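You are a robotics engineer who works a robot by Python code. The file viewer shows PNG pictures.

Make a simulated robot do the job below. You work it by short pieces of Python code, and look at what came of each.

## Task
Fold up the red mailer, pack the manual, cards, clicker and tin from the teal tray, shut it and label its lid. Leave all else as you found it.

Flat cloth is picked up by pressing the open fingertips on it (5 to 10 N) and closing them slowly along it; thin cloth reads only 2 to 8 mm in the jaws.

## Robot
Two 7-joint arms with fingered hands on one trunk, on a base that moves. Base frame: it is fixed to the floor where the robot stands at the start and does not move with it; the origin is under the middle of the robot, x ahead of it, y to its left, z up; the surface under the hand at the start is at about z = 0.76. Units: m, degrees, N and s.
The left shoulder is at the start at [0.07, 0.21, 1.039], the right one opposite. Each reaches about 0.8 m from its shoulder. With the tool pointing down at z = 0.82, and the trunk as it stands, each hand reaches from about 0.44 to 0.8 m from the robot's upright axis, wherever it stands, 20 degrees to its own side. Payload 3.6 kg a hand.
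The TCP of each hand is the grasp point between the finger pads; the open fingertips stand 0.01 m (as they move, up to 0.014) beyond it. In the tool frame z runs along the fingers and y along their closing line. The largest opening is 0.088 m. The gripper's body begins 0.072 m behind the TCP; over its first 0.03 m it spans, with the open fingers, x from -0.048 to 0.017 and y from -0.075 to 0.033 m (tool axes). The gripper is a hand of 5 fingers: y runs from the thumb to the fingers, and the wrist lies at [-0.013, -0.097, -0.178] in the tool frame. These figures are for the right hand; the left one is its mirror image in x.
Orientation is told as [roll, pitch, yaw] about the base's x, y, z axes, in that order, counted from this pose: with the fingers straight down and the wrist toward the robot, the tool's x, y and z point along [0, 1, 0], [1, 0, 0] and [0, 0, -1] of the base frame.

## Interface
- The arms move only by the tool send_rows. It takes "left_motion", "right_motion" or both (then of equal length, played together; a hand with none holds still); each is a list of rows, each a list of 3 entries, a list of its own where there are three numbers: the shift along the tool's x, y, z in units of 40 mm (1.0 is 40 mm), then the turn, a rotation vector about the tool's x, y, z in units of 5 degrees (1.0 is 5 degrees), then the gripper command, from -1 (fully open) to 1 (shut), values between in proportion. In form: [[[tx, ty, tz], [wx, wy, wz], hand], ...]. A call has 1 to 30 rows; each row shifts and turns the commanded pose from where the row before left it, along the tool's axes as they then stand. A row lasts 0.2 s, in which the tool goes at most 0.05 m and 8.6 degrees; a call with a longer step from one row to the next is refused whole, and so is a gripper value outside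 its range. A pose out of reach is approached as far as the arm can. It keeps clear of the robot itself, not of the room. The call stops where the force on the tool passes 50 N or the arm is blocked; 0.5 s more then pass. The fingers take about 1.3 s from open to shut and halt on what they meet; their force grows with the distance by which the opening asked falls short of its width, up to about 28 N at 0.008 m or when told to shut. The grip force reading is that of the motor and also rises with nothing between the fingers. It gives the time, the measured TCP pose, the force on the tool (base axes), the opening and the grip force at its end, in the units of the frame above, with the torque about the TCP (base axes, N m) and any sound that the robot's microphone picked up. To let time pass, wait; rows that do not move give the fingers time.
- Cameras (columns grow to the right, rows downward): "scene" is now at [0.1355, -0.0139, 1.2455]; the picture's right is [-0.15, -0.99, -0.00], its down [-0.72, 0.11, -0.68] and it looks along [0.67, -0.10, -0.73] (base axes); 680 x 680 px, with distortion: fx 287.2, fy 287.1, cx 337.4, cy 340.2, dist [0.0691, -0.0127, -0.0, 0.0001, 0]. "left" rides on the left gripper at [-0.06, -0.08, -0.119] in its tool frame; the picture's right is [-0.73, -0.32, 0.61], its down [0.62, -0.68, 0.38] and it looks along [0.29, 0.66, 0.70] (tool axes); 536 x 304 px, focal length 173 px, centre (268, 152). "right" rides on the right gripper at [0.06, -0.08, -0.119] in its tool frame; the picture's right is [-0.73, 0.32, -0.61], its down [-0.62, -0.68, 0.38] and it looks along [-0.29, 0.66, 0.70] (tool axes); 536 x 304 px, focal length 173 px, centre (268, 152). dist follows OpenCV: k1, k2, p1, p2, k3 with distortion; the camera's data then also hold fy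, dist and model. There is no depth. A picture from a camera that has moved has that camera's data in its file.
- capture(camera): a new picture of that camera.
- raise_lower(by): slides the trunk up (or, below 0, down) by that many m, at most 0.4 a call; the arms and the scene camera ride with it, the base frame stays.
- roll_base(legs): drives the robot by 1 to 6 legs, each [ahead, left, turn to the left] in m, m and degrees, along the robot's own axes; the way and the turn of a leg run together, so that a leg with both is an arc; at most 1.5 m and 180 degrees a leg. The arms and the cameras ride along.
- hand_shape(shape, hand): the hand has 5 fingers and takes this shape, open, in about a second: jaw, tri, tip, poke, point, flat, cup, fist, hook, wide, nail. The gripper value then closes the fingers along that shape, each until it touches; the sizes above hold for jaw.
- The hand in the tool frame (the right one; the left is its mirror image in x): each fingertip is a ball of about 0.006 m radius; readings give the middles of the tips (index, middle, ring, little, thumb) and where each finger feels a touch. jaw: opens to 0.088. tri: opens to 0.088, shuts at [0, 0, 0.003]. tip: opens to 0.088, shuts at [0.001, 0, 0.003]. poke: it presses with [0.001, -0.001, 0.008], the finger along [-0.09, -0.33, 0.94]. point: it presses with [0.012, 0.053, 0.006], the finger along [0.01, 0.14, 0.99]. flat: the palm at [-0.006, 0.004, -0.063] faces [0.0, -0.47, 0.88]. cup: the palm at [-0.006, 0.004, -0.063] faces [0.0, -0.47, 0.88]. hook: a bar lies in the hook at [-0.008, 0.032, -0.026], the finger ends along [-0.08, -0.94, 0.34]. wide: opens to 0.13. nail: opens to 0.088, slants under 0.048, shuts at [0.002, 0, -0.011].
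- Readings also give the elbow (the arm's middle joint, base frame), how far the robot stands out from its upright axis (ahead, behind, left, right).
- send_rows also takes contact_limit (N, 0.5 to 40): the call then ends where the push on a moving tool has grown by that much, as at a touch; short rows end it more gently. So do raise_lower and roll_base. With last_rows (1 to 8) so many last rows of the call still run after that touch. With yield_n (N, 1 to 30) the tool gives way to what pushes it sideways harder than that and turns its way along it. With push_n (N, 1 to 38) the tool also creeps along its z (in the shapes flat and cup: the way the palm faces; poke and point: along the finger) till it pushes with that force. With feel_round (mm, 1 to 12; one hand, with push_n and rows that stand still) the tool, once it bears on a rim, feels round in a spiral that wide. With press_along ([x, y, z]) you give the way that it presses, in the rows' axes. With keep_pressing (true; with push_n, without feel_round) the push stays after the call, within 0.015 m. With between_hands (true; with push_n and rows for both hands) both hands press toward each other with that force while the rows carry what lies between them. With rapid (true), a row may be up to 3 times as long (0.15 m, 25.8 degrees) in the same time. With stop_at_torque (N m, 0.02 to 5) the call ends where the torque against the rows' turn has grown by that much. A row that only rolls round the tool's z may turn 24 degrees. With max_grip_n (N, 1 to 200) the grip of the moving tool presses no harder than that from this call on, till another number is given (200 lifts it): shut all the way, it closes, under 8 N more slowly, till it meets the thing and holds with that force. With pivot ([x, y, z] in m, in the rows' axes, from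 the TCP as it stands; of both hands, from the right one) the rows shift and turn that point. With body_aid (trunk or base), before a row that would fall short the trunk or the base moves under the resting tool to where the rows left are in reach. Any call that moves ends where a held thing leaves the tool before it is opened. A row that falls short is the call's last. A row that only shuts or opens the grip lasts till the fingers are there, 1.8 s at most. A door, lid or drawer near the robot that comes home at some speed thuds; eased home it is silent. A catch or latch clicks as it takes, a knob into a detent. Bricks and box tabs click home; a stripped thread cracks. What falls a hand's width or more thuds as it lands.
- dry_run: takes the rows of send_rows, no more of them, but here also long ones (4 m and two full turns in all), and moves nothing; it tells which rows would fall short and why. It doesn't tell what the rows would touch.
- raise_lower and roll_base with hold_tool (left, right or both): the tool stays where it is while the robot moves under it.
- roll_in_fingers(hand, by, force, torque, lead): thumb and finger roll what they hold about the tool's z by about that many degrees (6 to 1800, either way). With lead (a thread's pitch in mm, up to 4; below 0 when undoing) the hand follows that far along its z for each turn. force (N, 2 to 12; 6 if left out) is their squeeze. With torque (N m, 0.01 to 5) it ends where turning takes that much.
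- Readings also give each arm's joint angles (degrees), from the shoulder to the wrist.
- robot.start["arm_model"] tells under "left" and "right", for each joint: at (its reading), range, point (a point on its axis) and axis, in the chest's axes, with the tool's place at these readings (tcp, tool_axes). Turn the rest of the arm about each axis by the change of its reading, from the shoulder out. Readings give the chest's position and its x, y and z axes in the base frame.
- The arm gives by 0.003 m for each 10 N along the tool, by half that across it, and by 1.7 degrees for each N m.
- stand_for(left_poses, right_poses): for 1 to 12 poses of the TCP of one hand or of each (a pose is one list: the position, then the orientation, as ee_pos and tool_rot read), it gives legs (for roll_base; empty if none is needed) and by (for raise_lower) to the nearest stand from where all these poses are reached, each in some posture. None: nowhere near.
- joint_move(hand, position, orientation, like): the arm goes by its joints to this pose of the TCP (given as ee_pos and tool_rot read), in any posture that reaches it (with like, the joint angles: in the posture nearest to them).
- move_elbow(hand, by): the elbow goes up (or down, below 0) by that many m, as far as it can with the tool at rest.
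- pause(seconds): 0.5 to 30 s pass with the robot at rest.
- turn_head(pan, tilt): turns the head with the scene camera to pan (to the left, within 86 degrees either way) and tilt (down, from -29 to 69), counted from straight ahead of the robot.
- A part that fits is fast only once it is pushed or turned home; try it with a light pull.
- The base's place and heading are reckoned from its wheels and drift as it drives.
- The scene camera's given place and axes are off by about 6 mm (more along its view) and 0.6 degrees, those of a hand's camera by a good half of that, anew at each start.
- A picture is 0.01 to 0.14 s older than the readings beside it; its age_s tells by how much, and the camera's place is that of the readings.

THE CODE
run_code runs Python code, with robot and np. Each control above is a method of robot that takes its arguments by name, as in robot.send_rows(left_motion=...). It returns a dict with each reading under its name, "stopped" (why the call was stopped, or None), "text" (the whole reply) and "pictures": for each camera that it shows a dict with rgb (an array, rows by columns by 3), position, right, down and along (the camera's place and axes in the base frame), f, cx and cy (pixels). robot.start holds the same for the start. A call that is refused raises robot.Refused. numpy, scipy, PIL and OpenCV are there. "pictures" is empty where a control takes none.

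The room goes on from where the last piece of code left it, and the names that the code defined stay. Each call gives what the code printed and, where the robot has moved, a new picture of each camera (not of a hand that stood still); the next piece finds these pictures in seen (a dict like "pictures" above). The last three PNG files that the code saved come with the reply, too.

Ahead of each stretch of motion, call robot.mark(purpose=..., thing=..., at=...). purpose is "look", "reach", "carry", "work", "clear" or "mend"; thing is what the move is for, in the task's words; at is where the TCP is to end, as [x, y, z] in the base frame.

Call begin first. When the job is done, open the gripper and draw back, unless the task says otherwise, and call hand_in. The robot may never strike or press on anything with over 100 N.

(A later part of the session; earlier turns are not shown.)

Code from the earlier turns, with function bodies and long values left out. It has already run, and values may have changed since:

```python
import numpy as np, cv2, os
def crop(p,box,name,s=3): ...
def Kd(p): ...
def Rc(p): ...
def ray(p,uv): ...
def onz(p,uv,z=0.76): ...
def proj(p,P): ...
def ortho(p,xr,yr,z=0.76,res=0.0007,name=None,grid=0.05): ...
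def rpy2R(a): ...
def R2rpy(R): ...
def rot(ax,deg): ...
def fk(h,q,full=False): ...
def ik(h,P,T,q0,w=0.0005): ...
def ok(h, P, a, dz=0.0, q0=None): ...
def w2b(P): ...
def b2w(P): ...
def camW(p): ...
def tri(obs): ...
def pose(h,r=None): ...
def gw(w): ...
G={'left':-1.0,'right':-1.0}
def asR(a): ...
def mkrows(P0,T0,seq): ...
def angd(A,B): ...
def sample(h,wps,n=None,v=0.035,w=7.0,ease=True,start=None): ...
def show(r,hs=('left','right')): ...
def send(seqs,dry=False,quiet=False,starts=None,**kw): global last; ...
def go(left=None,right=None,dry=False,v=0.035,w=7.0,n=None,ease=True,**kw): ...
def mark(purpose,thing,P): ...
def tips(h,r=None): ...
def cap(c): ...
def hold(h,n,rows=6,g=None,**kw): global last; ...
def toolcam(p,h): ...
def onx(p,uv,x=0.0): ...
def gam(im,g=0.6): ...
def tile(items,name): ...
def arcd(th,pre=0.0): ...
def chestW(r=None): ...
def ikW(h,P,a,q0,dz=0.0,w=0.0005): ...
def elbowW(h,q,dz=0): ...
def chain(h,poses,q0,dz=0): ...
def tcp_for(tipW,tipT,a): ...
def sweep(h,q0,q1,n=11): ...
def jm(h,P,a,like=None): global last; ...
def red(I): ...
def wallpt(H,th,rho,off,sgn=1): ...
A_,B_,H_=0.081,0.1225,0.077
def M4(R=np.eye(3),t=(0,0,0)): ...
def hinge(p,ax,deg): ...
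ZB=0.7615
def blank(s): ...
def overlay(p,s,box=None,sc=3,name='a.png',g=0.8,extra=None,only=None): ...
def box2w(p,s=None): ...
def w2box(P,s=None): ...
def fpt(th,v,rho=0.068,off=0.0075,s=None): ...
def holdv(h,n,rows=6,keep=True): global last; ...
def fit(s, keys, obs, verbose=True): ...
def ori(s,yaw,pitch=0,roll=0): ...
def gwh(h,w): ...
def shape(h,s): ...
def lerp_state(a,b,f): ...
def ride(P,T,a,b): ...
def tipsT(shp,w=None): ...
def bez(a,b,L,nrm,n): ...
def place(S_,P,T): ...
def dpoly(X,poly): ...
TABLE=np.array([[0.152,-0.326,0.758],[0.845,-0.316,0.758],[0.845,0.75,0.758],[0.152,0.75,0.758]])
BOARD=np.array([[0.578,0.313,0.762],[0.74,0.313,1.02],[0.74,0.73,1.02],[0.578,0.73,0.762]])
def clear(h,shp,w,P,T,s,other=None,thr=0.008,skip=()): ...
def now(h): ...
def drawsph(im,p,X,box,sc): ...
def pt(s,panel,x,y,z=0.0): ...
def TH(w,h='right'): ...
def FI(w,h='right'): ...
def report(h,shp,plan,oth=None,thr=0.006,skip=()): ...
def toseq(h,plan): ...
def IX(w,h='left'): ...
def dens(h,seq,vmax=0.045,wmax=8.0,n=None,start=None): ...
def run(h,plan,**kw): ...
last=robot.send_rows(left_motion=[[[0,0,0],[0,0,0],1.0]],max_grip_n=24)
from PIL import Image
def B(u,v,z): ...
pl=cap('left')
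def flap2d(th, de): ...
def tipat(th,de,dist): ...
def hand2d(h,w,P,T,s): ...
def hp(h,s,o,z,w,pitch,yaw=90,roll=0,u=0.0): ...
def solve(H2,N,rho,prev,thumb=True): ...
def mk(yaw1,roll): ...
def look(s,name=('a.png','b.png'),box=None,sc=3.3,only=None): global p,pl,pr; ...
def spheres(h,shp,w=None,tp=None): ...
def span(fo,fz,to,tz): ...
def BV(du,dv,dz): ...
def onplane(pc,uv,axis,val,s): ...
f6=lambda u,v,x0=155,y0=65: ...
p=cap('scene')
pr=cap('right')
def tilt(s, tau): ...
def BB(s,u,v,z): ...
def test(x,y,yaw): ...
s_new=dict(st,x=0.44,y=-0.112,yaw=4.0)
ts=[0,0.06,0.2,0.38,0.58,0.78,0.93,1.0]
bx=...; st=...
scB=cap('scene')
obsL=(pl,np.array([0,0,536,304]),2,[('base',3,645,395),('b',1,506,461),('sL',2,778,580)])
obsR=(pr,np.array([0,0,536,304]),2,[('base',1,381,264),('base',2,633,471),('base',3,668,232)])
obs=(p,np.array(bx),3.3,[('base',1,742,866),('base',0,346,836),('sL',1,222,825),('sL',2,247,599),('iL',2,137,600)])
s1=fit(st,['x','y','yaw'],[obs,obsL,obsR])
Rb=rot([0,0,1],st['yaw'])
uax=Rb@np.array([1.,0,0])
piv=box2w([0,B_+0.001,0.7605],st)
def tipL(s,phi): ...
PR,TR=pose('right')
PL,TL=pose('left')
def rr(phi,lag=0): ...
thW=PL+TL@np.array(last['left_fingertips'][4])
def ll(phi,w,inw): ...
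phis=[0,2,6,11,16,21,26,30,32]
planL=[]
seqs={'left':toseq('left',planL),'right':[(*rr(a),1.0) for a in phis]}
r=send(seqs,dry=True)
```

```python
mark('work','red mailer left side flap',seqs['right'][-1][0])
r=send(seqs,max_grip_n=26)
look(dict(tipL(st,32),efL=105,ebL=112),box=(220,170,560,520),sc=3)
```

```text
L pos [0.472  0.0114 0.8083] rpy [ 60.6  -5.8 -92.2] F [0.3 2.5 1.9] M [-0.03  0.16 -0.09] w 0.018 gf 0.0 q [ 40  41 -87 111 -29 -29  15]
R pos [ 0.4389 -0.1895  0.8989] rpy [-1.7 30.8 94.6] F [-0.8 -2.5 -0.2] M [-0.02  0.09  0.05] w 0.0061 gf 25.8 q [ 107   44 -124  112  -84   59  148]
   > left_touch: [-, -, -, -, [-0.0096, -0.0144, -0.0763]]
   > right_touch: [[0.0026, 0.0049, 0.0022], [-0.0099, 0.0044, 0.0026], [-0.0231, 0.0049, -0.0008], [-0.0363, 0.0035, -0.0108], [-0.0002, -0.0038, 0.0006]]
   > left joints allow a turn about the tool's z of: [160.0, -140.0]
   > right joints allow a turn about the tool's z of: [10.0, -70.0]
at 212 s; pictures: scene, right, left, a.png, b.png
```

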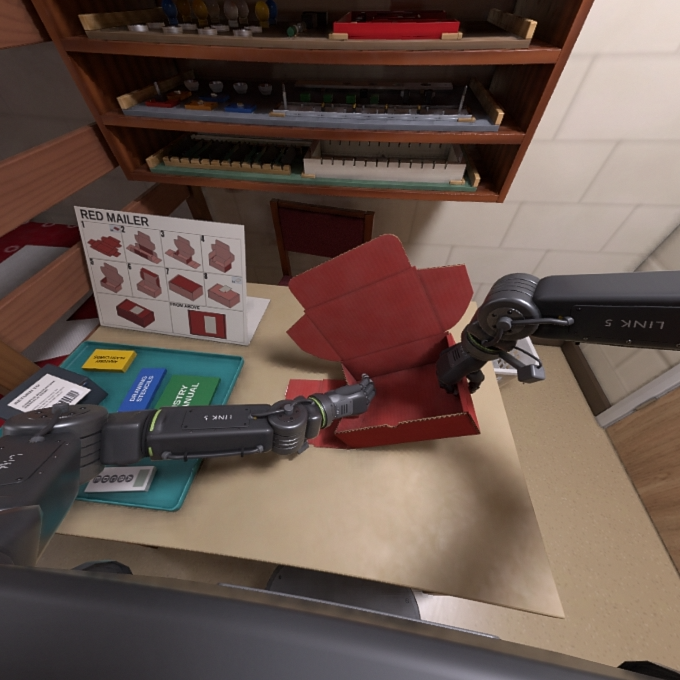

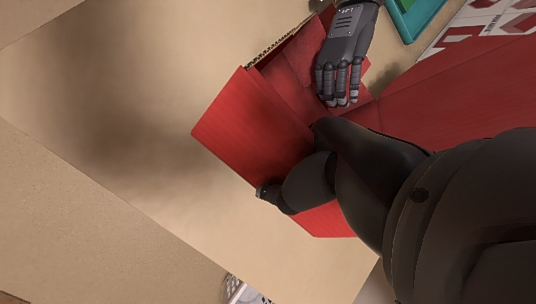

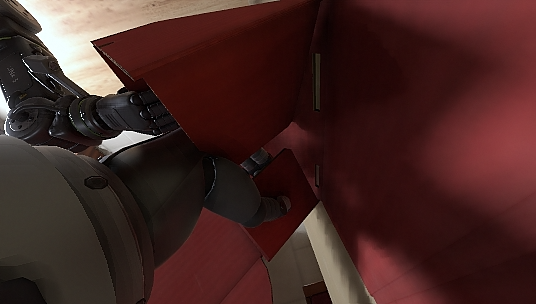

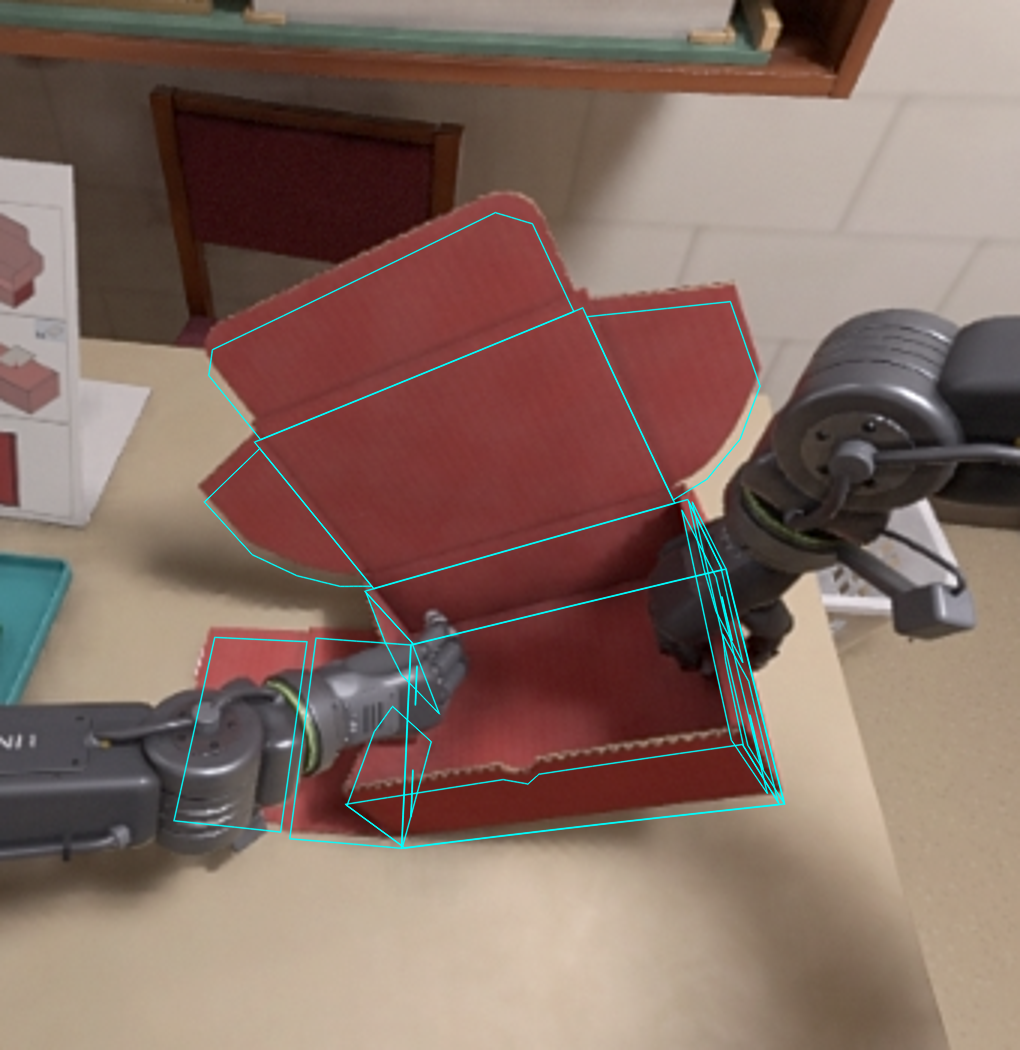

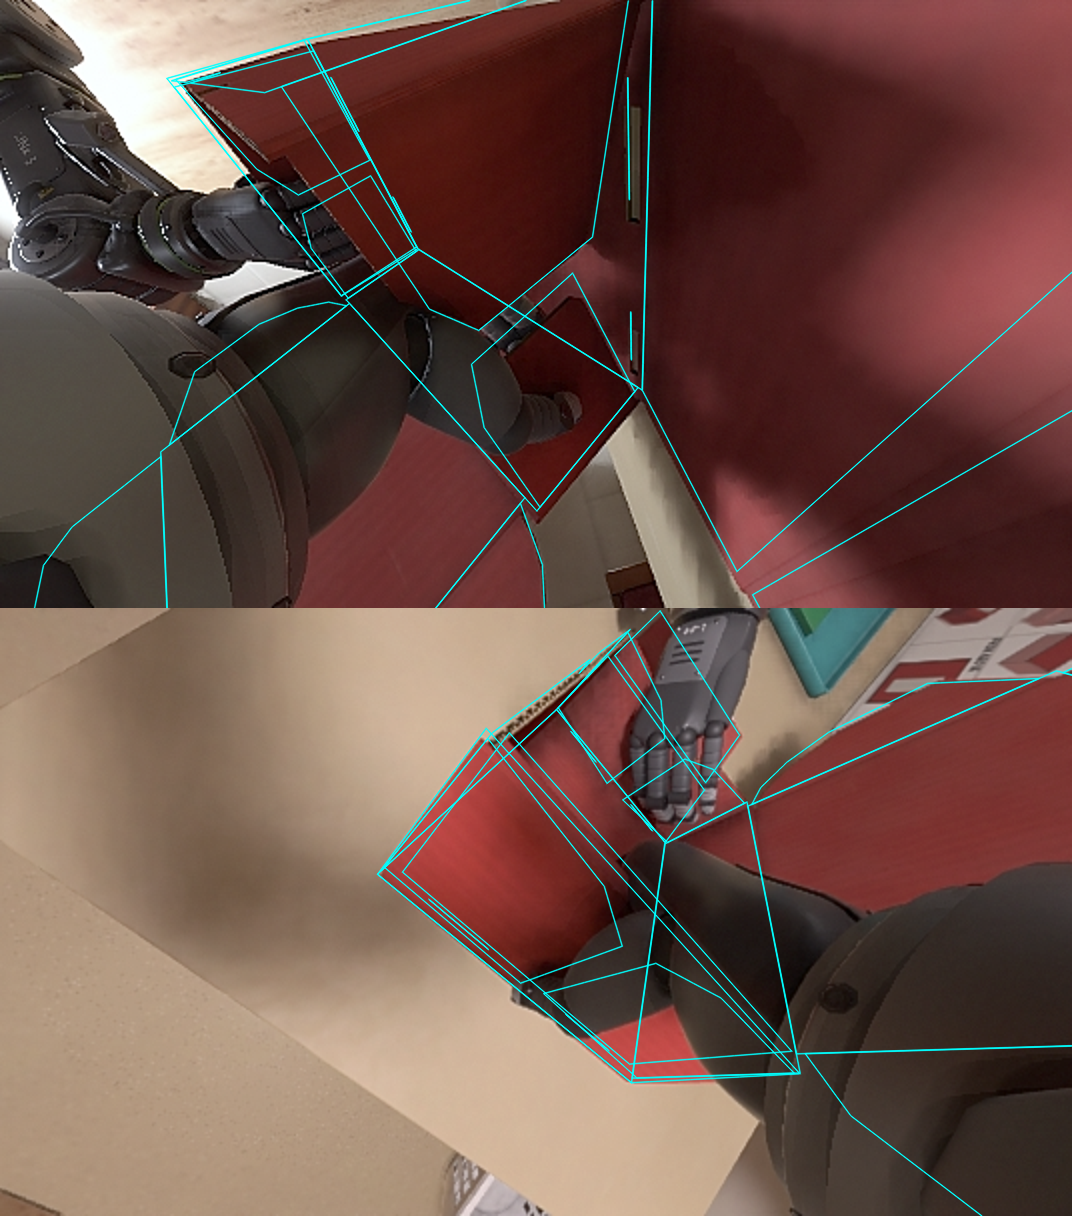

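```python
P,T=pose('left'); up=Rb@np.array([0,np.sin(np.radians(32)),np.cos(np.radians(32))])
s32=dict(tipL(st,32),efL=100,ebL=100)
planL=[(P+up*0.015,T,0.026,s32),(P+up*0.04+BV(-0.004,0,0),T,0.034,dict(s32,efL=88,ebL=88)),(P+up*0.062+BV(-0.012,0.004,0),T,0.034,dict(s32,efL=85,ebL=85)),
       (B(0.005,0.215,0.875),ori(st,-93,-16,44),0.03,dict(tipL(st,45),efL=88,ebL=88)),(B(-0.012,0.275,0.862),ori(st,-91,-26,24),0.02,dict(tipL(st,64),efL=88,ebL=88)),(B(-0.012,0.318,0.83),ori(st,-90,-34,4),0.012,dict(tipL(st,30),efL=88,ebL=88))]
report('left','jaw',planL,None,thr=0.015)
angs=[32,32,33,38,45,52,58,62,64,64,60,53,45,37,29,21,13,6,2,0]
n=len(angs)
sl=dens('left',toseq('left',planL[:3]),n=3)
sl+=dens('left',toseq('left',planL[3:]),n=n-6,start=sl[-1][:2]); sl+=[sl[-1]]*(n-len(sl))
sl=[(a,b,float(np.interp(i,[0,2,n-4],[gwh('left',0.026),gwh('left',0.034),gwh('left',0.012)]))) for i,(a,b,g) in enumerate(sl)]
seqs={'left':sl,'right':[(*rr(a),1.0) for a in angs]}
for i in range(0,n,2):
    YR=(place(spheres('right','wide',0.008)[0],*rr(angs[i])),spheres('right','wide',0.008)[1])
    print(i,angs[i],clear('left','jaw',0.03,sl[i][0],sl[i][1],dict(tipL(st,angs[i]),efL=90,ebL=90,sL=max(30,angs[i])),YR,0.015))
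r=send(seqs,dry=True)
```

```text
[0.04  0.111 0.821] [ 61.  -6. -92.] 0.026 ['efL:th_0 13', 'ebL:th_10 -6']
[0.036 0.124 0.842] [ 61.  -6. -92.] 0.034 ['ebL:th_10 7']
[0.028 0.14  0.861] [ 61.  -6. -92.] 0.034 []
[0.005 0.179 0.875] [ 44. -16. -90.] 0.03 []
[-0.012  0.206  0.862] [ 24. -26. -88.] 0.02 []
[-0.012  0.302  0.83 ] [  4. -34. -87.] 0.012 []
0 32 ['efL:th_1 15', 'ebL:th_9 -7']
2 33 []
4 45 []
6 58 []
8 64 []
10 60 []
12 45 []
14 29 []
16 13 []
18 2 []
every row is in reach
left fingertips at the last pose, as now bent (base frame): [[0.413, -0.022, 0.834], [0.427, -0.02, 0.834], [0.44, -0.015, 0.839], [0.451, -0.007, 0.848], [0.413, 0.005, 0.818]]
right fingertips at the last pose, as now bent (base frame): [[0.498, -0.432, 0.772], [0.51, -0.428, 0.772], [0.523, -0.426, 0.777], [0.536, -0.424, 0.787], [0.504, -0.447, 0.774]]
at 212 s; pictures: scene
```

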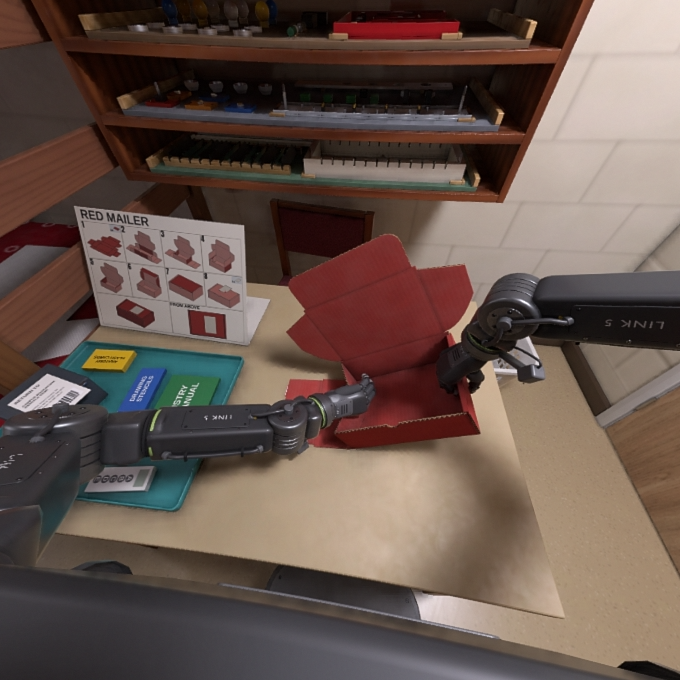

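```python
mark('work','red mailer left side flap',seqs['right'][-1][0])
r=send(seqs)
st.update(efL=82,ebL=80,sL=28)
look(st,box=(220,200,560,520),sc=3)
```

```text
L pos [0.4084 0.2043 0.829 ] rpy [  4.2 -34.4 -86.6] F [0.5 0.1 0.2] M [ 0.01 -0.    0.01] w 0.0129 gf 0.1 q [  75   67 -120   95    2   47   46]
R pos [ 0.4396 -0.2361  0.7741] rpy [-2.3 -0.8 94. ] F [ 0.2 -0.5  2.4] M [-0.11 -0.07  0.01] w 0.0063 gf 26.0 q [  77   58 -114   92  -51   41   90]
   > right_touch: [[0.0071, 0.0062, 0.0026], [-0.0077, 0.0048, 0.0026], [-0.0214, 0.0037, 0.0002], [-0.0348, 0.0045, -0.0115], [0.0016, -0.0037, 0.0006]]
   > left joints allow a turn about the tool's z of: [240.0, -50.0]
   > right joints allow a turn about the tool's z of: [30.0, -250.0]
at 216 s; pictures: scene, right, left, a.png, b.png
```

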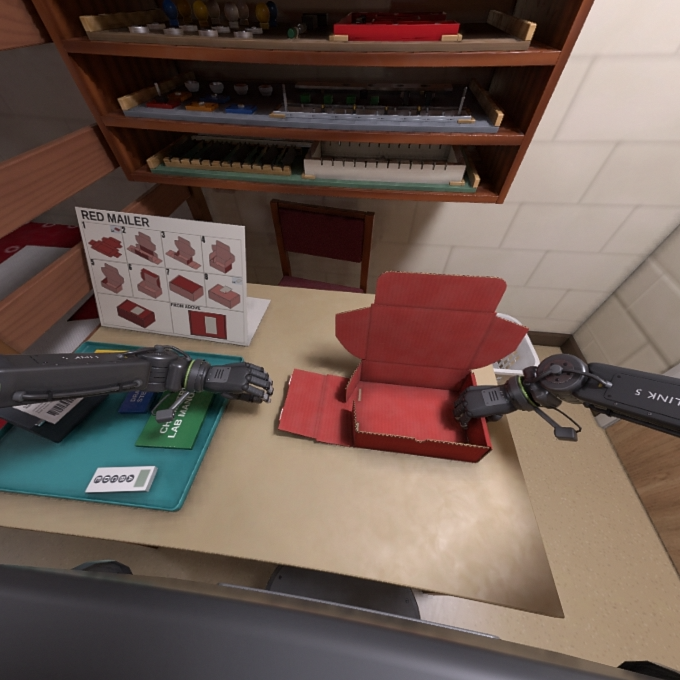

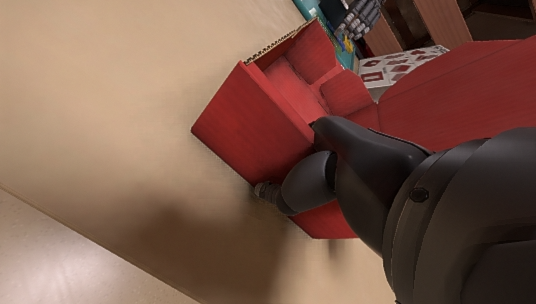

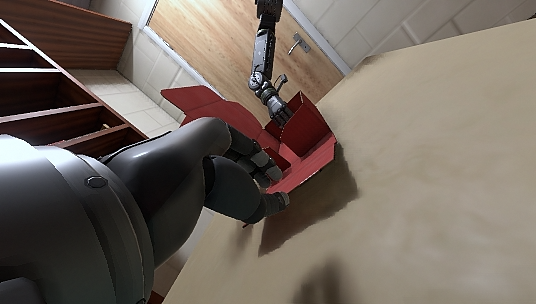

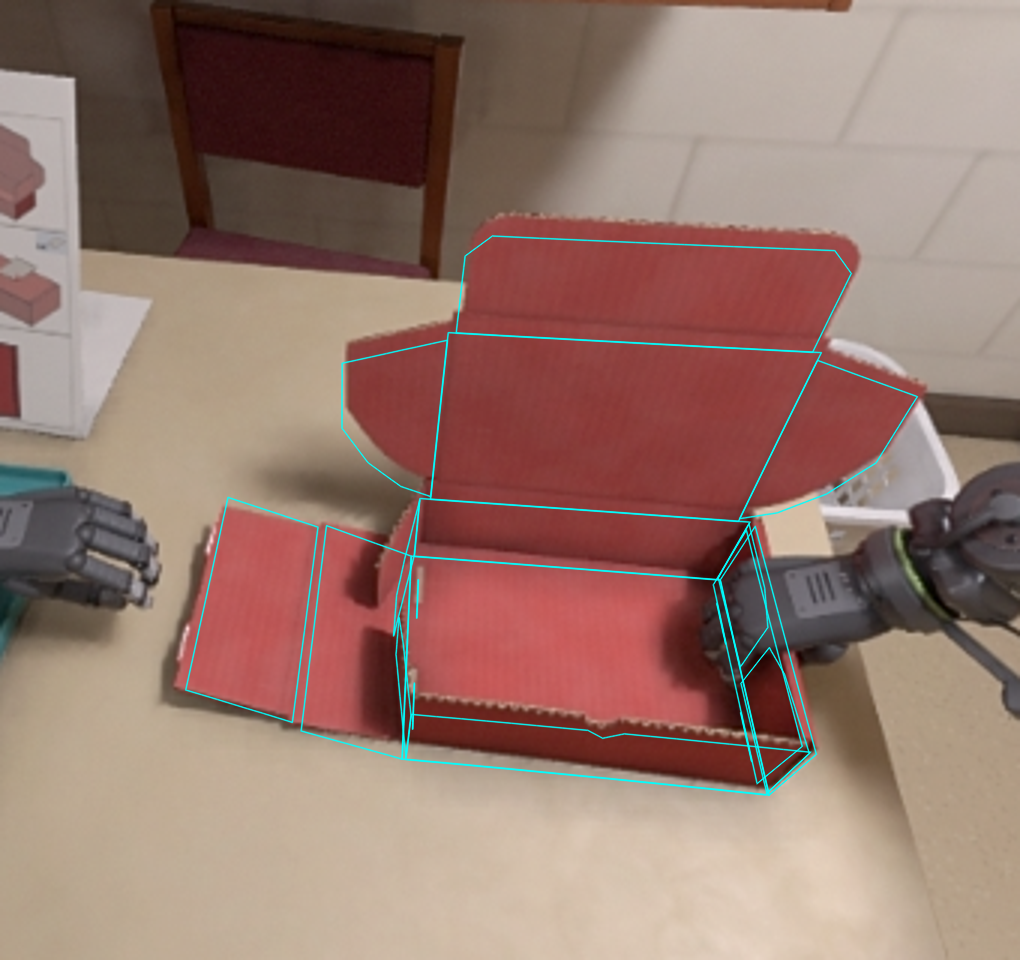

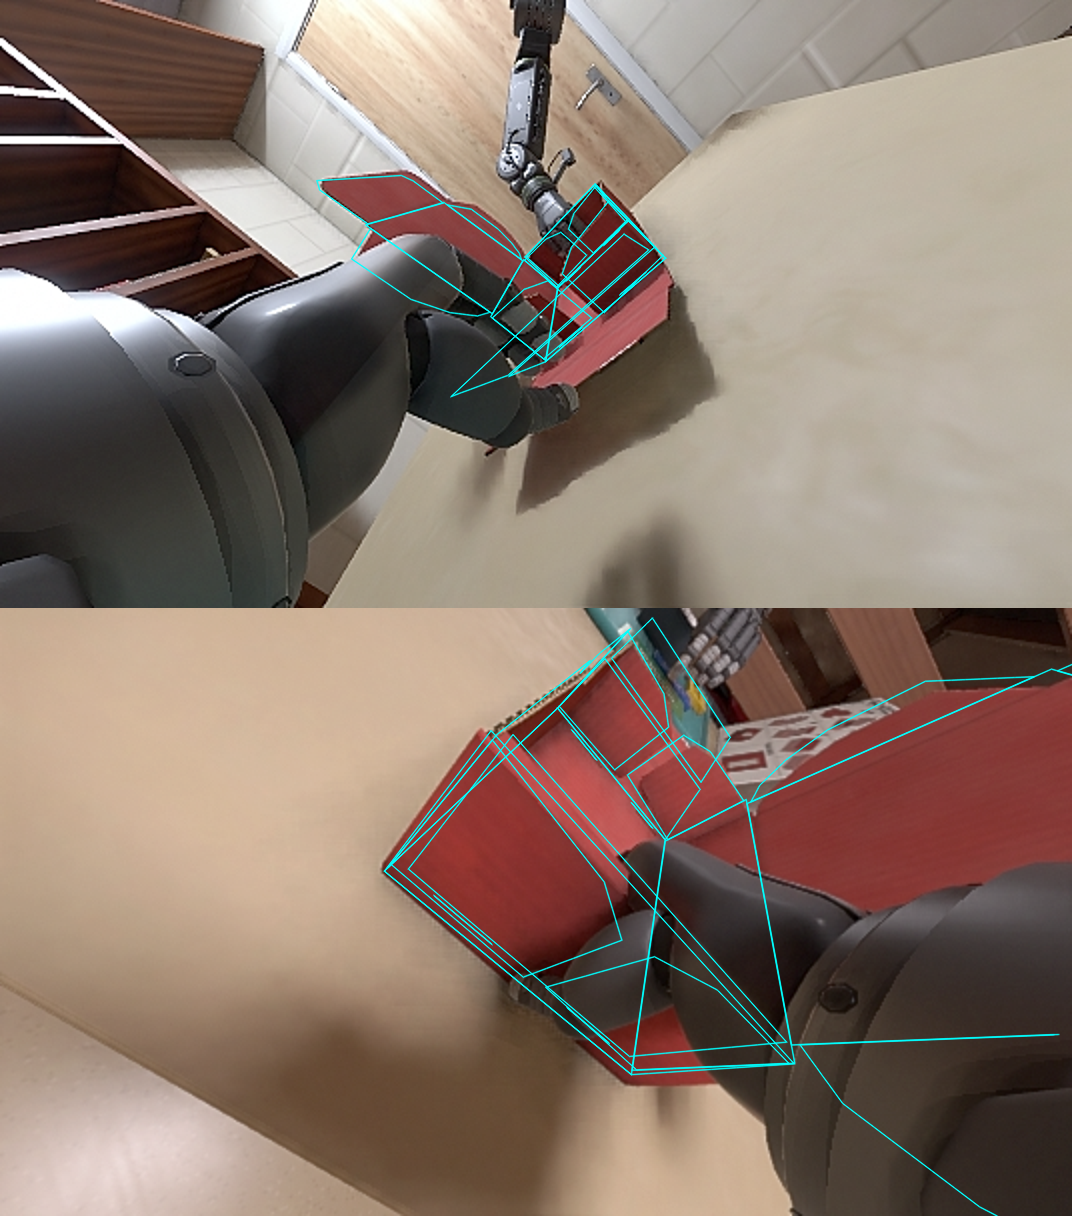

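```python
bxx=np.array((220,200,560,520))
avg=np.mean([cap('scene')['rgb'].astype(float) for _ in range(5)],0).astype(np.uint8)
Image.fromarray(gam(avg,0.7)).crop((270,345,390,460)).resize((1200,1150),Image.LANCZOS).save('a.png')
Image.fromarray(gam(pl['rgb'],0.7)).crop((230,80,370,240)).resize((1120,1280),Image.LANCZOS).save('b.png')
Image.fromarray(gam(pr['rgb'],0.7)).crop((250,5,400,130)).resize((1200,1000),Image.LANCZOS).save('c.png')
```

```text
at 216 s; pictures: a.png, b.png, c.png
```

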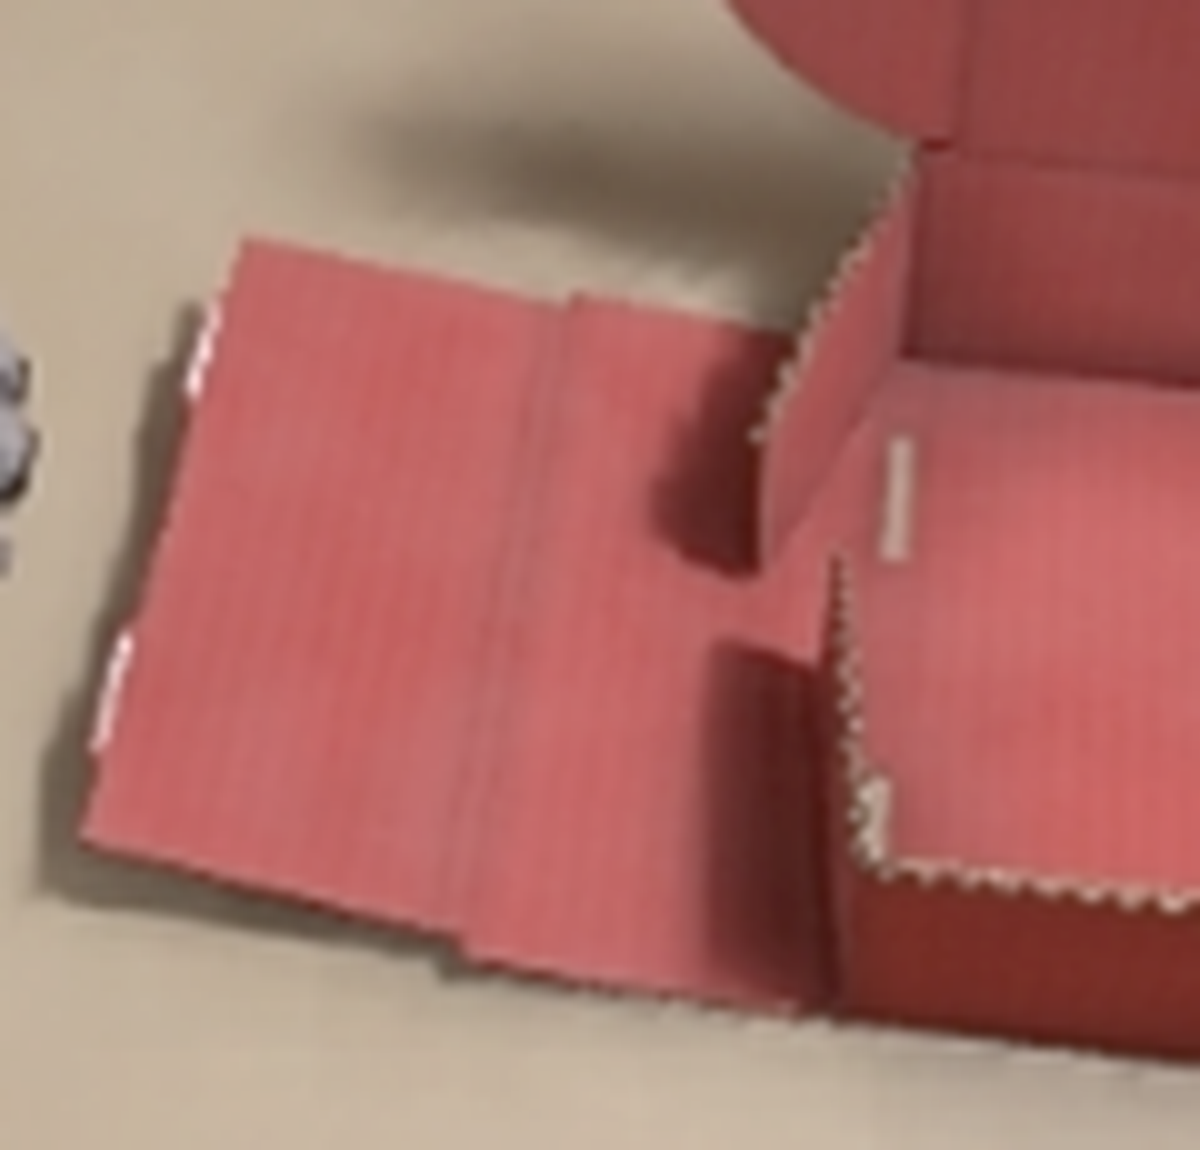

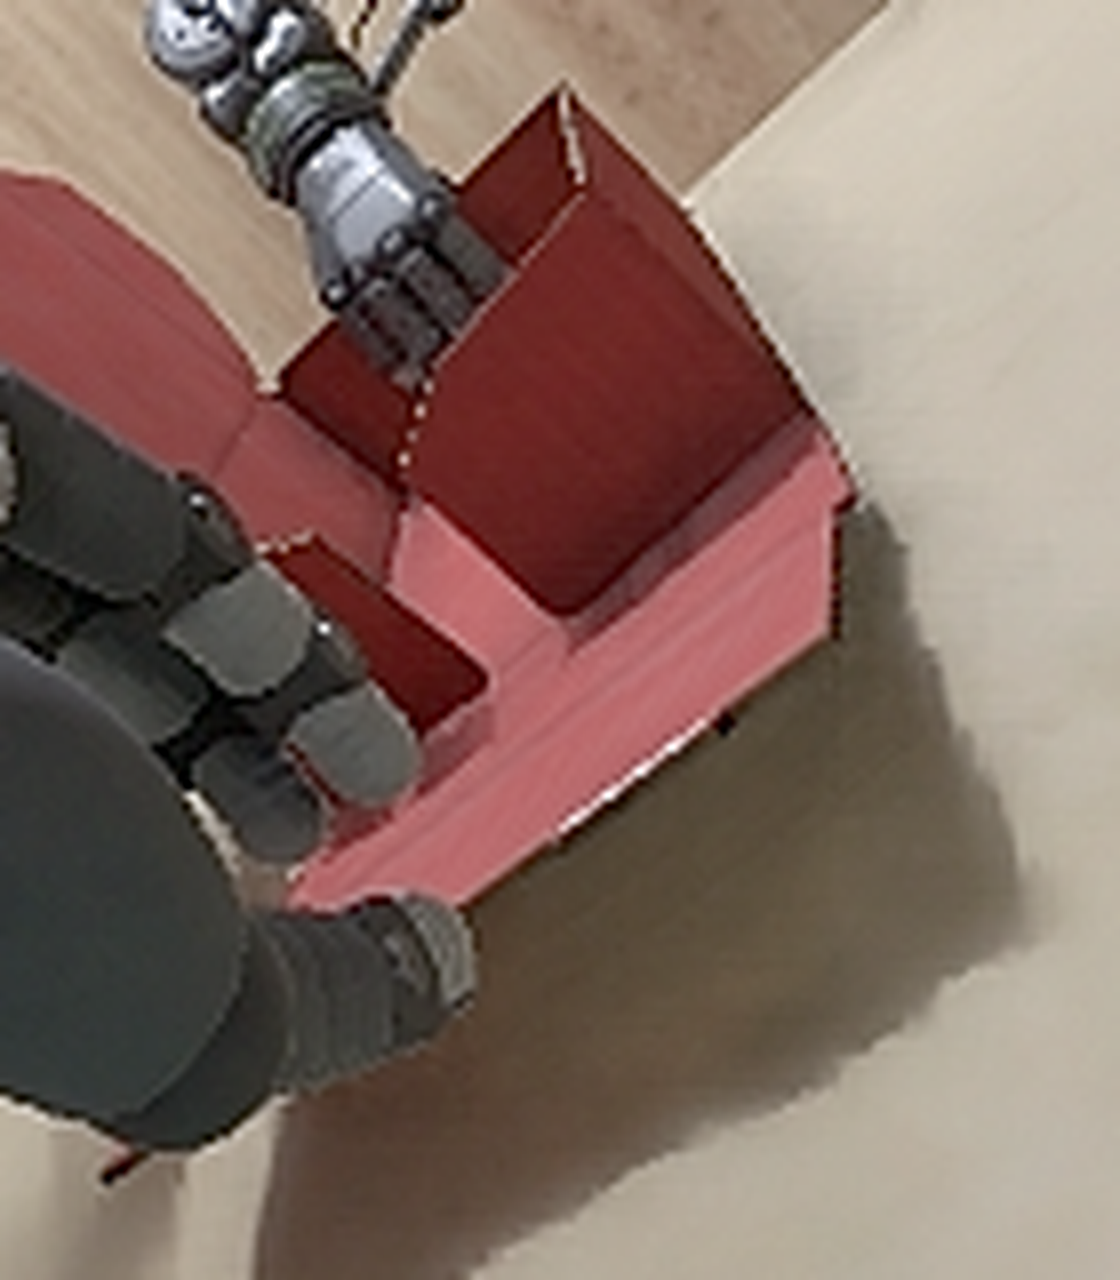

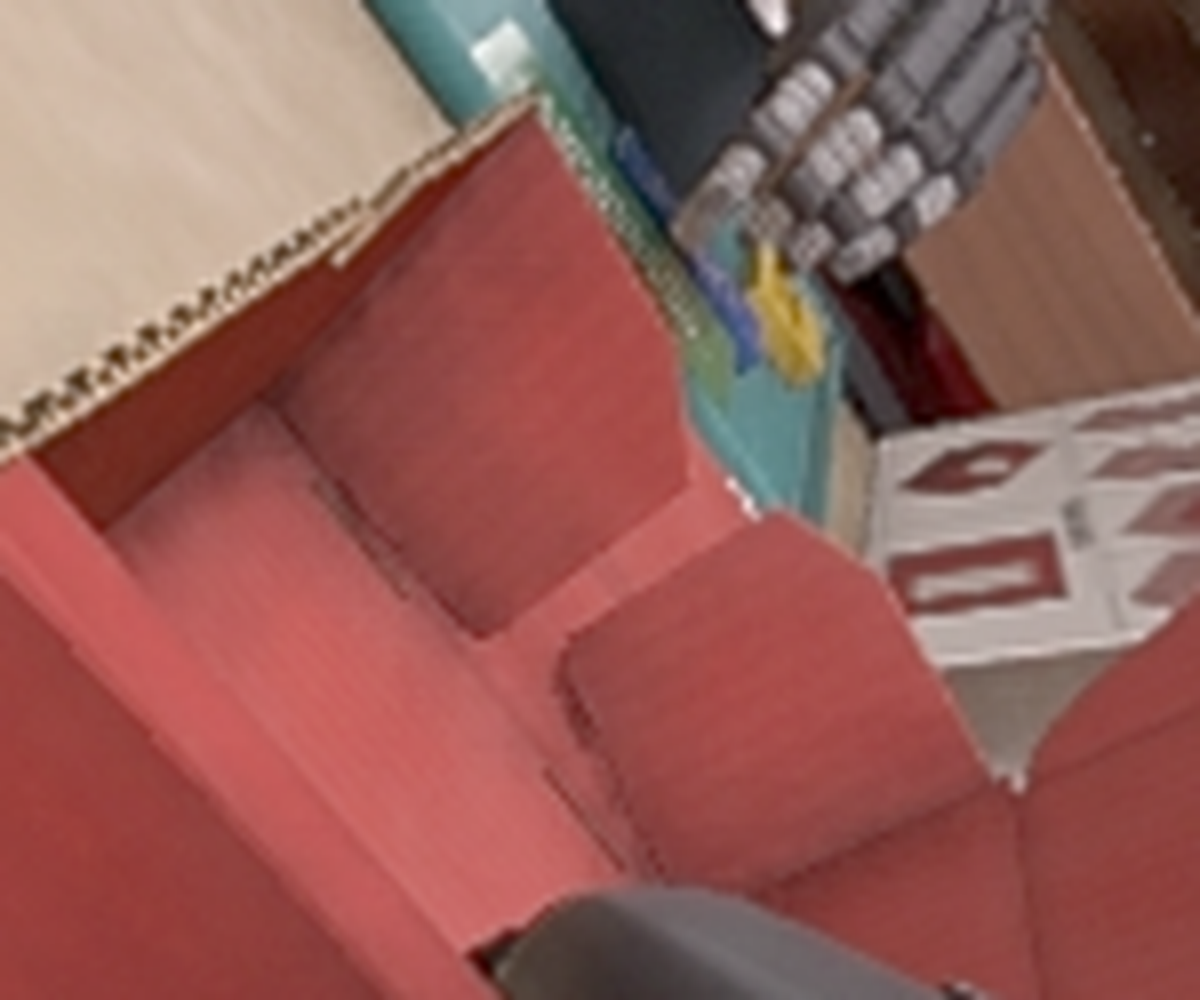

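```python
obs=(p,np.array((270,345,390,460)),10,[('iL',1,82,838),('iL',2,247,238),('sL',1,467,958),('sL',2,575,292),('base',0,822,1020),('base',3,900,358),('f',1,880,872),('b',1,918,150),('ebL',1,763,580),('ebL',2,757,435),('efL',2,838,555)])
obsL=(pl,np.array((230,80,370,240)),8,[('iL',1,835,635),('iL',2,105,1180),('sL',1,855,497),('base',0,812,412),('f',1,585,185),('efL',1,565,620),('efL',2,403,480),('ebL',1,492,685),('ebL',2,313,535)])
obsR=(pr,np.array((250,5,400,130)),8,[('base',0,265,402),('f',1,537,102),('efL',1,485,645),('efL',2,692,480),('ebL',1,560,645),('ebL',2,772,512),('b',1,1000,780)])
s1=fit(dict(st,iL=0),['x','y','yaw','sL','iL','f','b','efL','ebL'],[obs,obsL,obsR])
s2=fit(dict(st,iL=0),['x','y','sL','iL','f','b','efL','ebL'],[obsL])
```

```text
{'x': 0.4434, 'y': -0.1139, 'yaw': 1.1979, 'b': 85.384, 'f': 91.6512, 'efR': 90, 'ebR': 90, 'ebL': 67.6189, 'efL': 82.386, 'lid': -4, 'sR': 90, 'iR': 180, 'sL': 7.3237, 'iL': 8.0193} res [ 0.7  2.5 -0.1  2.3  0.5  1.7  0.5  2.9  1.6  1.6 -0.9  1.6 -1.2  0.9
  0.4  2.4 -0.6  2.2  0.7  2.4  0.5  1.3 -2.   0.5 -1.4  1.3 -2.6  0.8
 -2.6  0.7 -3.6  0.3 -1.8  1.2 -2.6 -0.1 -1.7  0.1 -2.5  0.6 -1.2 -1.5
  1.7 -1.8 -1.2 -0.6  0.2 -0.3 -0.5 -0.   1.3 -1.4  1.1 -1.1]
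{'x': 0.4482, 'y': -0.1126, 'yaw': 3.1998, 'b': 87.6042, 'f': 88.0053, 'efR': 90, 'ebR': 90, 'ebL': 69.9283, 'efL': 63.8275, 'lid': -4, 'sR': 90, 'iR': 180, 'sL': 5.6088, 'iL': 11.3906} res [ 1.7 -3.2  0.4  1.6 -0.6  0.6 -3.   0.6 -1.9 -1.6  0.   2.5 -1.  -1.6
 -0.1  0.1  0.  -0.1]
at 216 s; pictures: none, as the robot has not moved
```

```python
st=dict(s1); st.update(x=0.4425,y=-0.1135,yaw=1.5); Rb=rot([0,0,1],st['yaw']); uax=Rb@np.array([1.,0,0])
mark('reach','red mailer left side flap',pose('left')[0])
shape('left','flat'); print(last['left_fingertips']); FLAT=np.array(last['left_fingertips'])
def thumbfix(w,pitch,v,z,u=-0.010,roll=6):
    T=ori(st,90,pitch,roll); return tcp_for(B(u,v,z),TH(w),T),T
P,T=pose('right')
planR=[(P+BV(0,0.002,0.004),T,0.022,st),(P+BV(0,0.003,0.04),T,0.032,st),(P+BV(0,0.012,0.083),ori(st,90,-3,0),0.04,st),(B(-0.008,-0.03,0.872),ori(st,90,-8,3),0.08,st),
   (*thumbfix(0.125,-13,0.020,0.835),0.125,st),(*thumbfix(0.125,-14,0.029,0.80),0.125,st),(*thumbfix(0.125,-14,0.029,0.771),0.125,st)]
cl=[(*thumbfix(w,pi,0.029,0.7685),w,dict(st,ebL=e,efL=max(82,e))) for w,pi,e in((0.112,-15.5,75),(0.098,-17.5,86),(0.086,-19.5,96),(0.076,-21.5,104))]
report('right','wide',planR+cl,None,thr=0.015)
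for P_,T_,w,s in [planR[-1]]+cl: print([np.round(w2box(P_+T_@t,st),3) for t in tipsT('wide',w)])
r=send({'right':dens('right',toseq('right',planR+cl))},dry=True)
```

```text
left flat [[-0.0099, 0.078, -0.0169], [0.0097, 0.0828, -0.01], [0.0266, 0.0748, -0.0136], [0.0467, 0.0577, -0.0237], [-0.0387, 0.0451, -0.0395]] 0.0807 None
[[-0.0099, 0.078, -0.0169], [0.0097, 0.0828, -0.01], [0.0266, 0.0748, -0.0136], [0.0467, 0.0577, -0.0237], [-0.0387, 0.0451, -0.0395]]
[-0.006 -0.121  0.778] [-2. -1. 94.] 0.022 ['base:f0_8 6', 'efR:palm 8', 'ebR:palm 5', 'sR:palm -1', 'iR:palm -4', 'table:th_10 10']
[-0.006 -0.12   0.814] [-2. -1. 94.] 0.032 ['efR:th_10 14', 'sR:th_10 12', 'iR:f0_8 11']
[-0.006 -0.111  0.857] [ 0. -3. 91.] 0.04 ['sR:th_10 12']
[-0.008 -0.03   0.872] [ 3. -8. 92.] 0.08 []
[-0.011  0.089  0.84 ] [  6. -13.  91.] 0.125 []
[-0.011  0.098  0.806] [  6. -14.  92.] 0.125 ['ebL:f3_8 1']
[-0.011  0.098  0.777] [  6. -14.  92.] 0.125 ['base:th_10 2', 'efL:f0_2 7', 'ebL:f3_5 -7', 'table:th_10 6']
[-0.011  0.091  0.778] [  6. -15.  92.] 0.112 ['base:th_10 -0', 'efL:f0_5 5', 'ebL:f3_7 -7', 'table:th_10 3']
[-0.01   0.082  0.783] [  6. -17.  92.] 0.098 ['base:th_10 -0', 'efL:f0_6 -2', 'ebL:f3_7 -7', 'table:th_10 3']
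[-0.01   0.075  0.785] [  6. -19.  92.] 0.086 ['base:th_10 -0', 'efL:f0_6 -2', 'ebL:f3_8 -7', 'table:th_10 3']
[-0.01   0.07   0.786] [  6. -21.  92.] 0.076 ['base:th_10 -0', 'efL:f0_6 -2', 'ebL:f3_8 -7', 'table:th_10 3']
[array([-0.015,  0.162,  0.804]), array([-0.001,  0.162,  0.803]), array([0.013, 0.159, 0.799]), array([0.027, 0.149, 0.809]), array([-0.01 ,  0.029,  0.771])]
[array([-0.015,  0.148,  0.802]), array([-0.001,  0.149,  0.8  ]), array([0.013, 0.147, 0.798]), array([0.027, 0.138, 0.809]), array([-0.01 ,  0.029,  0.768])]
[array([-0.015,  0.134,  0.802]), array([-0.001,  0.134,  0.8  ]), array([0.013, 0.134, 0.799]), array([0.027, 0.125, 0.811]), array([-0.01 ,  0.029,  0.768])]
[array([-0.015,  0.121,  0.801]), array([-0.001,  0.122,  0.8  ]), array([0.013, 0.122, 0.8  ]), array([0.028, 0.114, 0.813]), array([-0.01 ,  0.029,  0.768])]
[array([-0.015,  0.111,  0.801]), array([-0.001,  0.111,  0.799]), array([0.013, 0.111, 0.8  ]), array([0.027, 0.105, 0.812]), array([-0.01 ,  0.029,  0.768])]
every row is in reach
right fingertips at the last pose, as now bent (base frame): [[0.465, -0.242, 0.789], [0.475, -0.24, 0.788], [0.49, -0.238, 0.788], [0.504, -0.239, 0.797], [0.47, -0.256, 0.784]]
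at 217 s; pictures: scene, left
```

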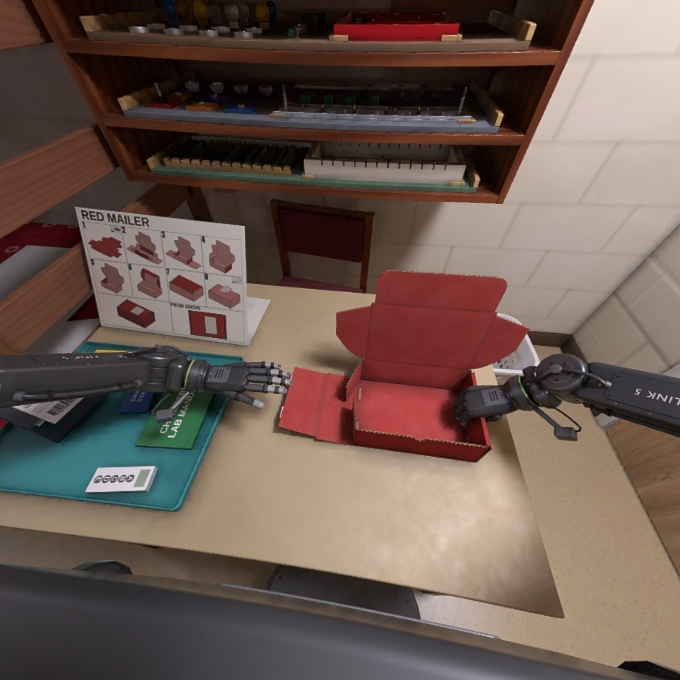

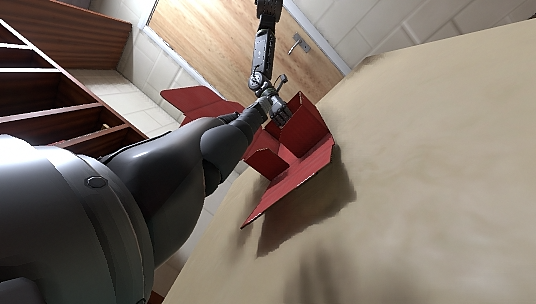

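```python
def thumbfix(w,pitch,v,z,u=0.002,roll=0,yaw=97):
    T=ori(st,yaw,pitch,roll); return tcp_for(B(u,v,z),TH(w),T),T
P,T=pose('right'); VT=0.039
planR=[(P+BV(0,0.002,0.004),T,0.022,st),(P+BV(0,0.003,0.04),T,0.032,st),(P+BV(0,0.012,0.083),ori(st,91,-3,0),0.04,st),(B(-0.008,-0.03,0.874),ori(st,94,-8,0),0.08,st),
   (*thumbfix(0.125,-13,VT-0.006,0.835),0.125,st),(*thumbfix(0.125,-14,VT,0.80),0.125,st),(*thumbfix(0.125,-14,VT,0.771),0.125,st)]
cl=[(*thumbfix(w,pi,VT,0.7685),w,dict(st,ebL=e,efL=max(82,e))) for w,pi,e in((0.112,-15.5,68),(0.098,-17.5,78),(0.084,-20,89),(0.068,-24,102))]
report('right','wide',planR[3:]+cl,None,thr=0.02)
for P_,T_,w,s in [planR[-1]]+cl[-1:]: print([np.round(w2box(P_+T_@t,st),3) for t in tipsT('wide',w)])
def fl(o,z,pitch,u=0.004,yaw=-90,roll=0):
    T=ori(st,yaw,pitch,roll); return tcp_for(B(u,B_+o,0.761+z),FLAT[1],T),T
def clearF(P,T,s,oth=None,thr=0.012):
    S_,N=spheres('left',None,tp=FLAT); X=place(S_,P,T); out=[]
    for n,poly in [(n,B_i[1]) for n,B_i in blank(s).items() if not n.startswith('slot')]+[('table',TABLE),('board',BOARD)]:
        d=dpoly(X[:,:3],poly)-X[:,3]-0.0013; i=d.argmin()
        if d[i]<thr: out.append('%s:%s %.0f'%(n,N[i],d[i]*1000))
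    if oth is not None:
        Y,M=oth; D=np.linalg.norm(X[:,None,:3]-Y[None,:,:3],axis=2)-X[:,None,3]-Y[None,:,3]; i,j=np.unravel_index(D.argmin(),D.shape)
        if D[i,j]<0.025: out.append('HAND %s-%s %.0f'%(N[i],M[j],D[i,j]*1000))
    return out
YR=(place(spheres('right','wide',0.068)[0],*cl[-1][:2]),spheres('right','wide',0.068)[1])
KL=[(0.175,0.075,-22,7),(0.188,0.030,-10,7),(0.175,0.012,-6,7),(0.145,0.011,-7,7),(0.118,0.019,-10,14),(0.092,0.031,-13,24),(0.066,0.043,-16,39),(0.046,0.052,-18,54),(0.028,0.060,-18,71),(0.014,0.063,-18,84)]
for o,z,pi,th in KL:
    P_,T_=fl(o,z,pi); print(o,z,np.round(P_,3),'wrist',np.round(P_+T_@np.array([0.013,-0.097,-0.178]),3),clearF(P_,T_,dict(st,sL=th,iL=10,efL=102,ebL=102),YR))
```

```text
[-0.008 -0.03   0.874] [-0. -8. 96.] 0.08 []
[-0.006  0.102  0.84 ] [ -0. -13.  98.] 0.125 []
[-0.006  0.108  0.806] [  0. -14.  98.] 0.125 ['ebL:f3_8 13']
[-0.006  0.108  0.777] [  0. -14.  98.] 0.125 ['base:th_10 2', 'efL:f0_1 5', 'ebL:f3_6 3', 'table:th_10 6']
[-0.006  0.1    0.778] [  0. -15.  98.] 0.112 ['base:th_10 -0', 'efL:f0_2 5', 'ebL:f3_6 -6', 'table:th_10 3']
[-0.004  0.092  0.783] [  0. -17.  98.] 0.098 ['base:th_10 -0', 'lid:wrist 20', 'efL:f0_5 2', 'ebL:f3_6 -5', 'table:th_10 3']
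[-0.003  0.084  0.786] [  0. -20.  98.] 0.084 ['base:th_10 -0', 'lid:wrist 17', 'efL:f0_6 -3', 'ebL:f3_6 -6', 'table:th_10 3']
[-0.002  0.075  0.786] [  0. -24.  98.] 0.068 ['base:th_10 -0', 'lid:wrist 14', 'efL:f0_6 -3', 'ebL:f3_6 -7', 'dR:wrist 20', 'table:th_10 3']
[array([-0.019,  0.17 ,  0.804]), array([-0.005,  0.172,  0.804]), array([0.009, 0.171, 0.801]), array([0.023, 0.162, 0.813]), array([0.002, 0.039, 0.771])]
[array([-0.012,  0.111,  0.801]), array([0.002, 0.113, 0.801]), array([0.016, 0.114, 0.803]), array([0.03 , 0.11 , 0.815]), array([0.002, 0.039, 0.768])]
0.175 0.075 [0.427 0.257 0.796] wrist [0.436 0.414 0.924] []
0.188 0.03 [0.427 0.277 0.767] wrist [0.436 0.403 0.925] []
0.175 0.012 [0.427 0.265 0.754] wrist [0.437 0.38  0.921] ['table:f1_8 8']
0.145 0.011 [0.428 0.235 0.752] wrist [0.438 0.353 0.917] ['iL:f0_6 -5', 'table:f1_8 7']
0.118 0.019 [0.428 0.207 0.756] wrist [0.438 0.333 0.914] ['iL:f3_5 -8']
0.092 0.031 [0.429 0.179 0.764] wrist [0.439 0.314 0.915] ['iL:f3_4 -8']
0.066 0.043 [0.43  0.152 0.772] wrist [0.439 0.294 0.916] ['sL:f1_8 2', 'iL:f0_4 -2']
0.046 0.052 [0.43  0.13  0.778] wrist [0.44  0.278 0.917] ['sL:f1_8 -0', 'iL:f0_7 3']
0.028 0.06 [0.431 0.112 0.786] wrist [0.44  0.26  0.925] ['sL:f1_8 0', 'iL:f0_7 9']
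0.014 0.063 [0.431 0.098 0.789] wrist [0.44  0.246 0.928] ['sL:f1_8 0', 'HAND f1_8-f1_6 13']
at 217 s; pictures: none, as the robot has not moved
```

```python
PRn,TRn=pose('right')
sr=[(PRn,TRn,gwh('right',0.02))]; G['right']=sr[0][2]
sr+=dens('right',toseq('right',planR),vmax=0.04); n=len(sr); print(n)
gl=G['left']=-1.0
sl=dens('left',[(*fl(o,z,pi),gl) for o,z,pi,th in KL[:3]],n=n)
r=send({'right':sr,'left':sl},dry=True)
if 'every row is in reach' in r['text']:
    mark('reach','red mailer left ears',sr[-1][0])
    r=send({'right':sr,'left':sl})
    if not r['stopped']:
        mark('work','red mailer left ears',cl[-1][0])
        P,T=pose('right'); dn=[float(x) for x in T.T@np.array([0,0,-1.])]
        sq=[(P-[0,0,0.002],T,G['right']),(P-[0,0,0.004],T,G['right']),(P-[0,0,0.004],T,G['right'])]
        off=P-[0,0,0.004]-thumbfix(0.125,-14,VT,0.7685)[0]
        sq+=[(a+off,b,gwh('right',w)) for a,b,w,s in cl]; sq+=[sq[-1]]*2
        r=send({'right':sq},push_n=9,press_along=dn,keep_pressing=True)
        look(dict(st,efL=102,ebL=108),box=(220,200,560,520),sc=3)
```

```text
12
every row is in reach
left fingertips at the last pose, as now bent (base frame): [[0.427, -0.021, 0.779], [0.447, -0.024, 0.772], [0.464, -0.013, 0.776], [0.48, 0.008, 0.785], [0.393, 0.009, 0.797]]
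right fingertips at the last pose, as now bent (base frame): [[0.462, -0.204, 0.779], [0.472, -0.201, 0.779], [0.487, -0.198, 0.781], [0.499, -0.197, 0.791], [0.469, -0.218, 0.776]]
R pos [ 0.4327 -0.004   0.7784] rpy [ -0.7 -14.7  98.7] F [-0.8  0.   2.8] M [ 0.14 -0.11  0.05] w 0.1271 gf 0.1 q [  68   33 -106   88  -49   32   99]
L pos [0.4273 0.2666 0.7555] rpy [  0.   -5.9 -88.5] F [0.3 0.5 0.7] M [ 0.03 -0.    0.01] w 0.0002 gf 0.1 q [  80   59 -125   86  -29   40   72]
   > right_touch: [-, -, -, [-0.0407, 0.0533, -0.0375], -]
   > left joints allow a turn about the tool's z of: [240.0, -190.0]
   > right joints allow a turn about the tool's z of: [180.0, -260.0]
R pos [ 0.4399 -0.0359  0.7872] rpy [ -0.1 -21.8  98.3] F [-1.4  3.8 25.3] M [-1.21 -0.23 -0.07] w 0.1143 gf 7.9 q [ 62  38 -96  85 -41  40  87]
   > left_mean force: [-0.39, -0.24, 0.47]
   > right_mean force: [-3.5, 5.19, 26.07]
   > right_still pressing with: 9
   > right_touch: [[0.0089, 0.0505, -0.0273], -, -, -, [-0.0045, -0.0592, 0.0026]]
   > right joints allow a turn about the tool's z of: [200.0, -250.0]
at 223 s; pictures: scene, right, left, a.png, b.png
```

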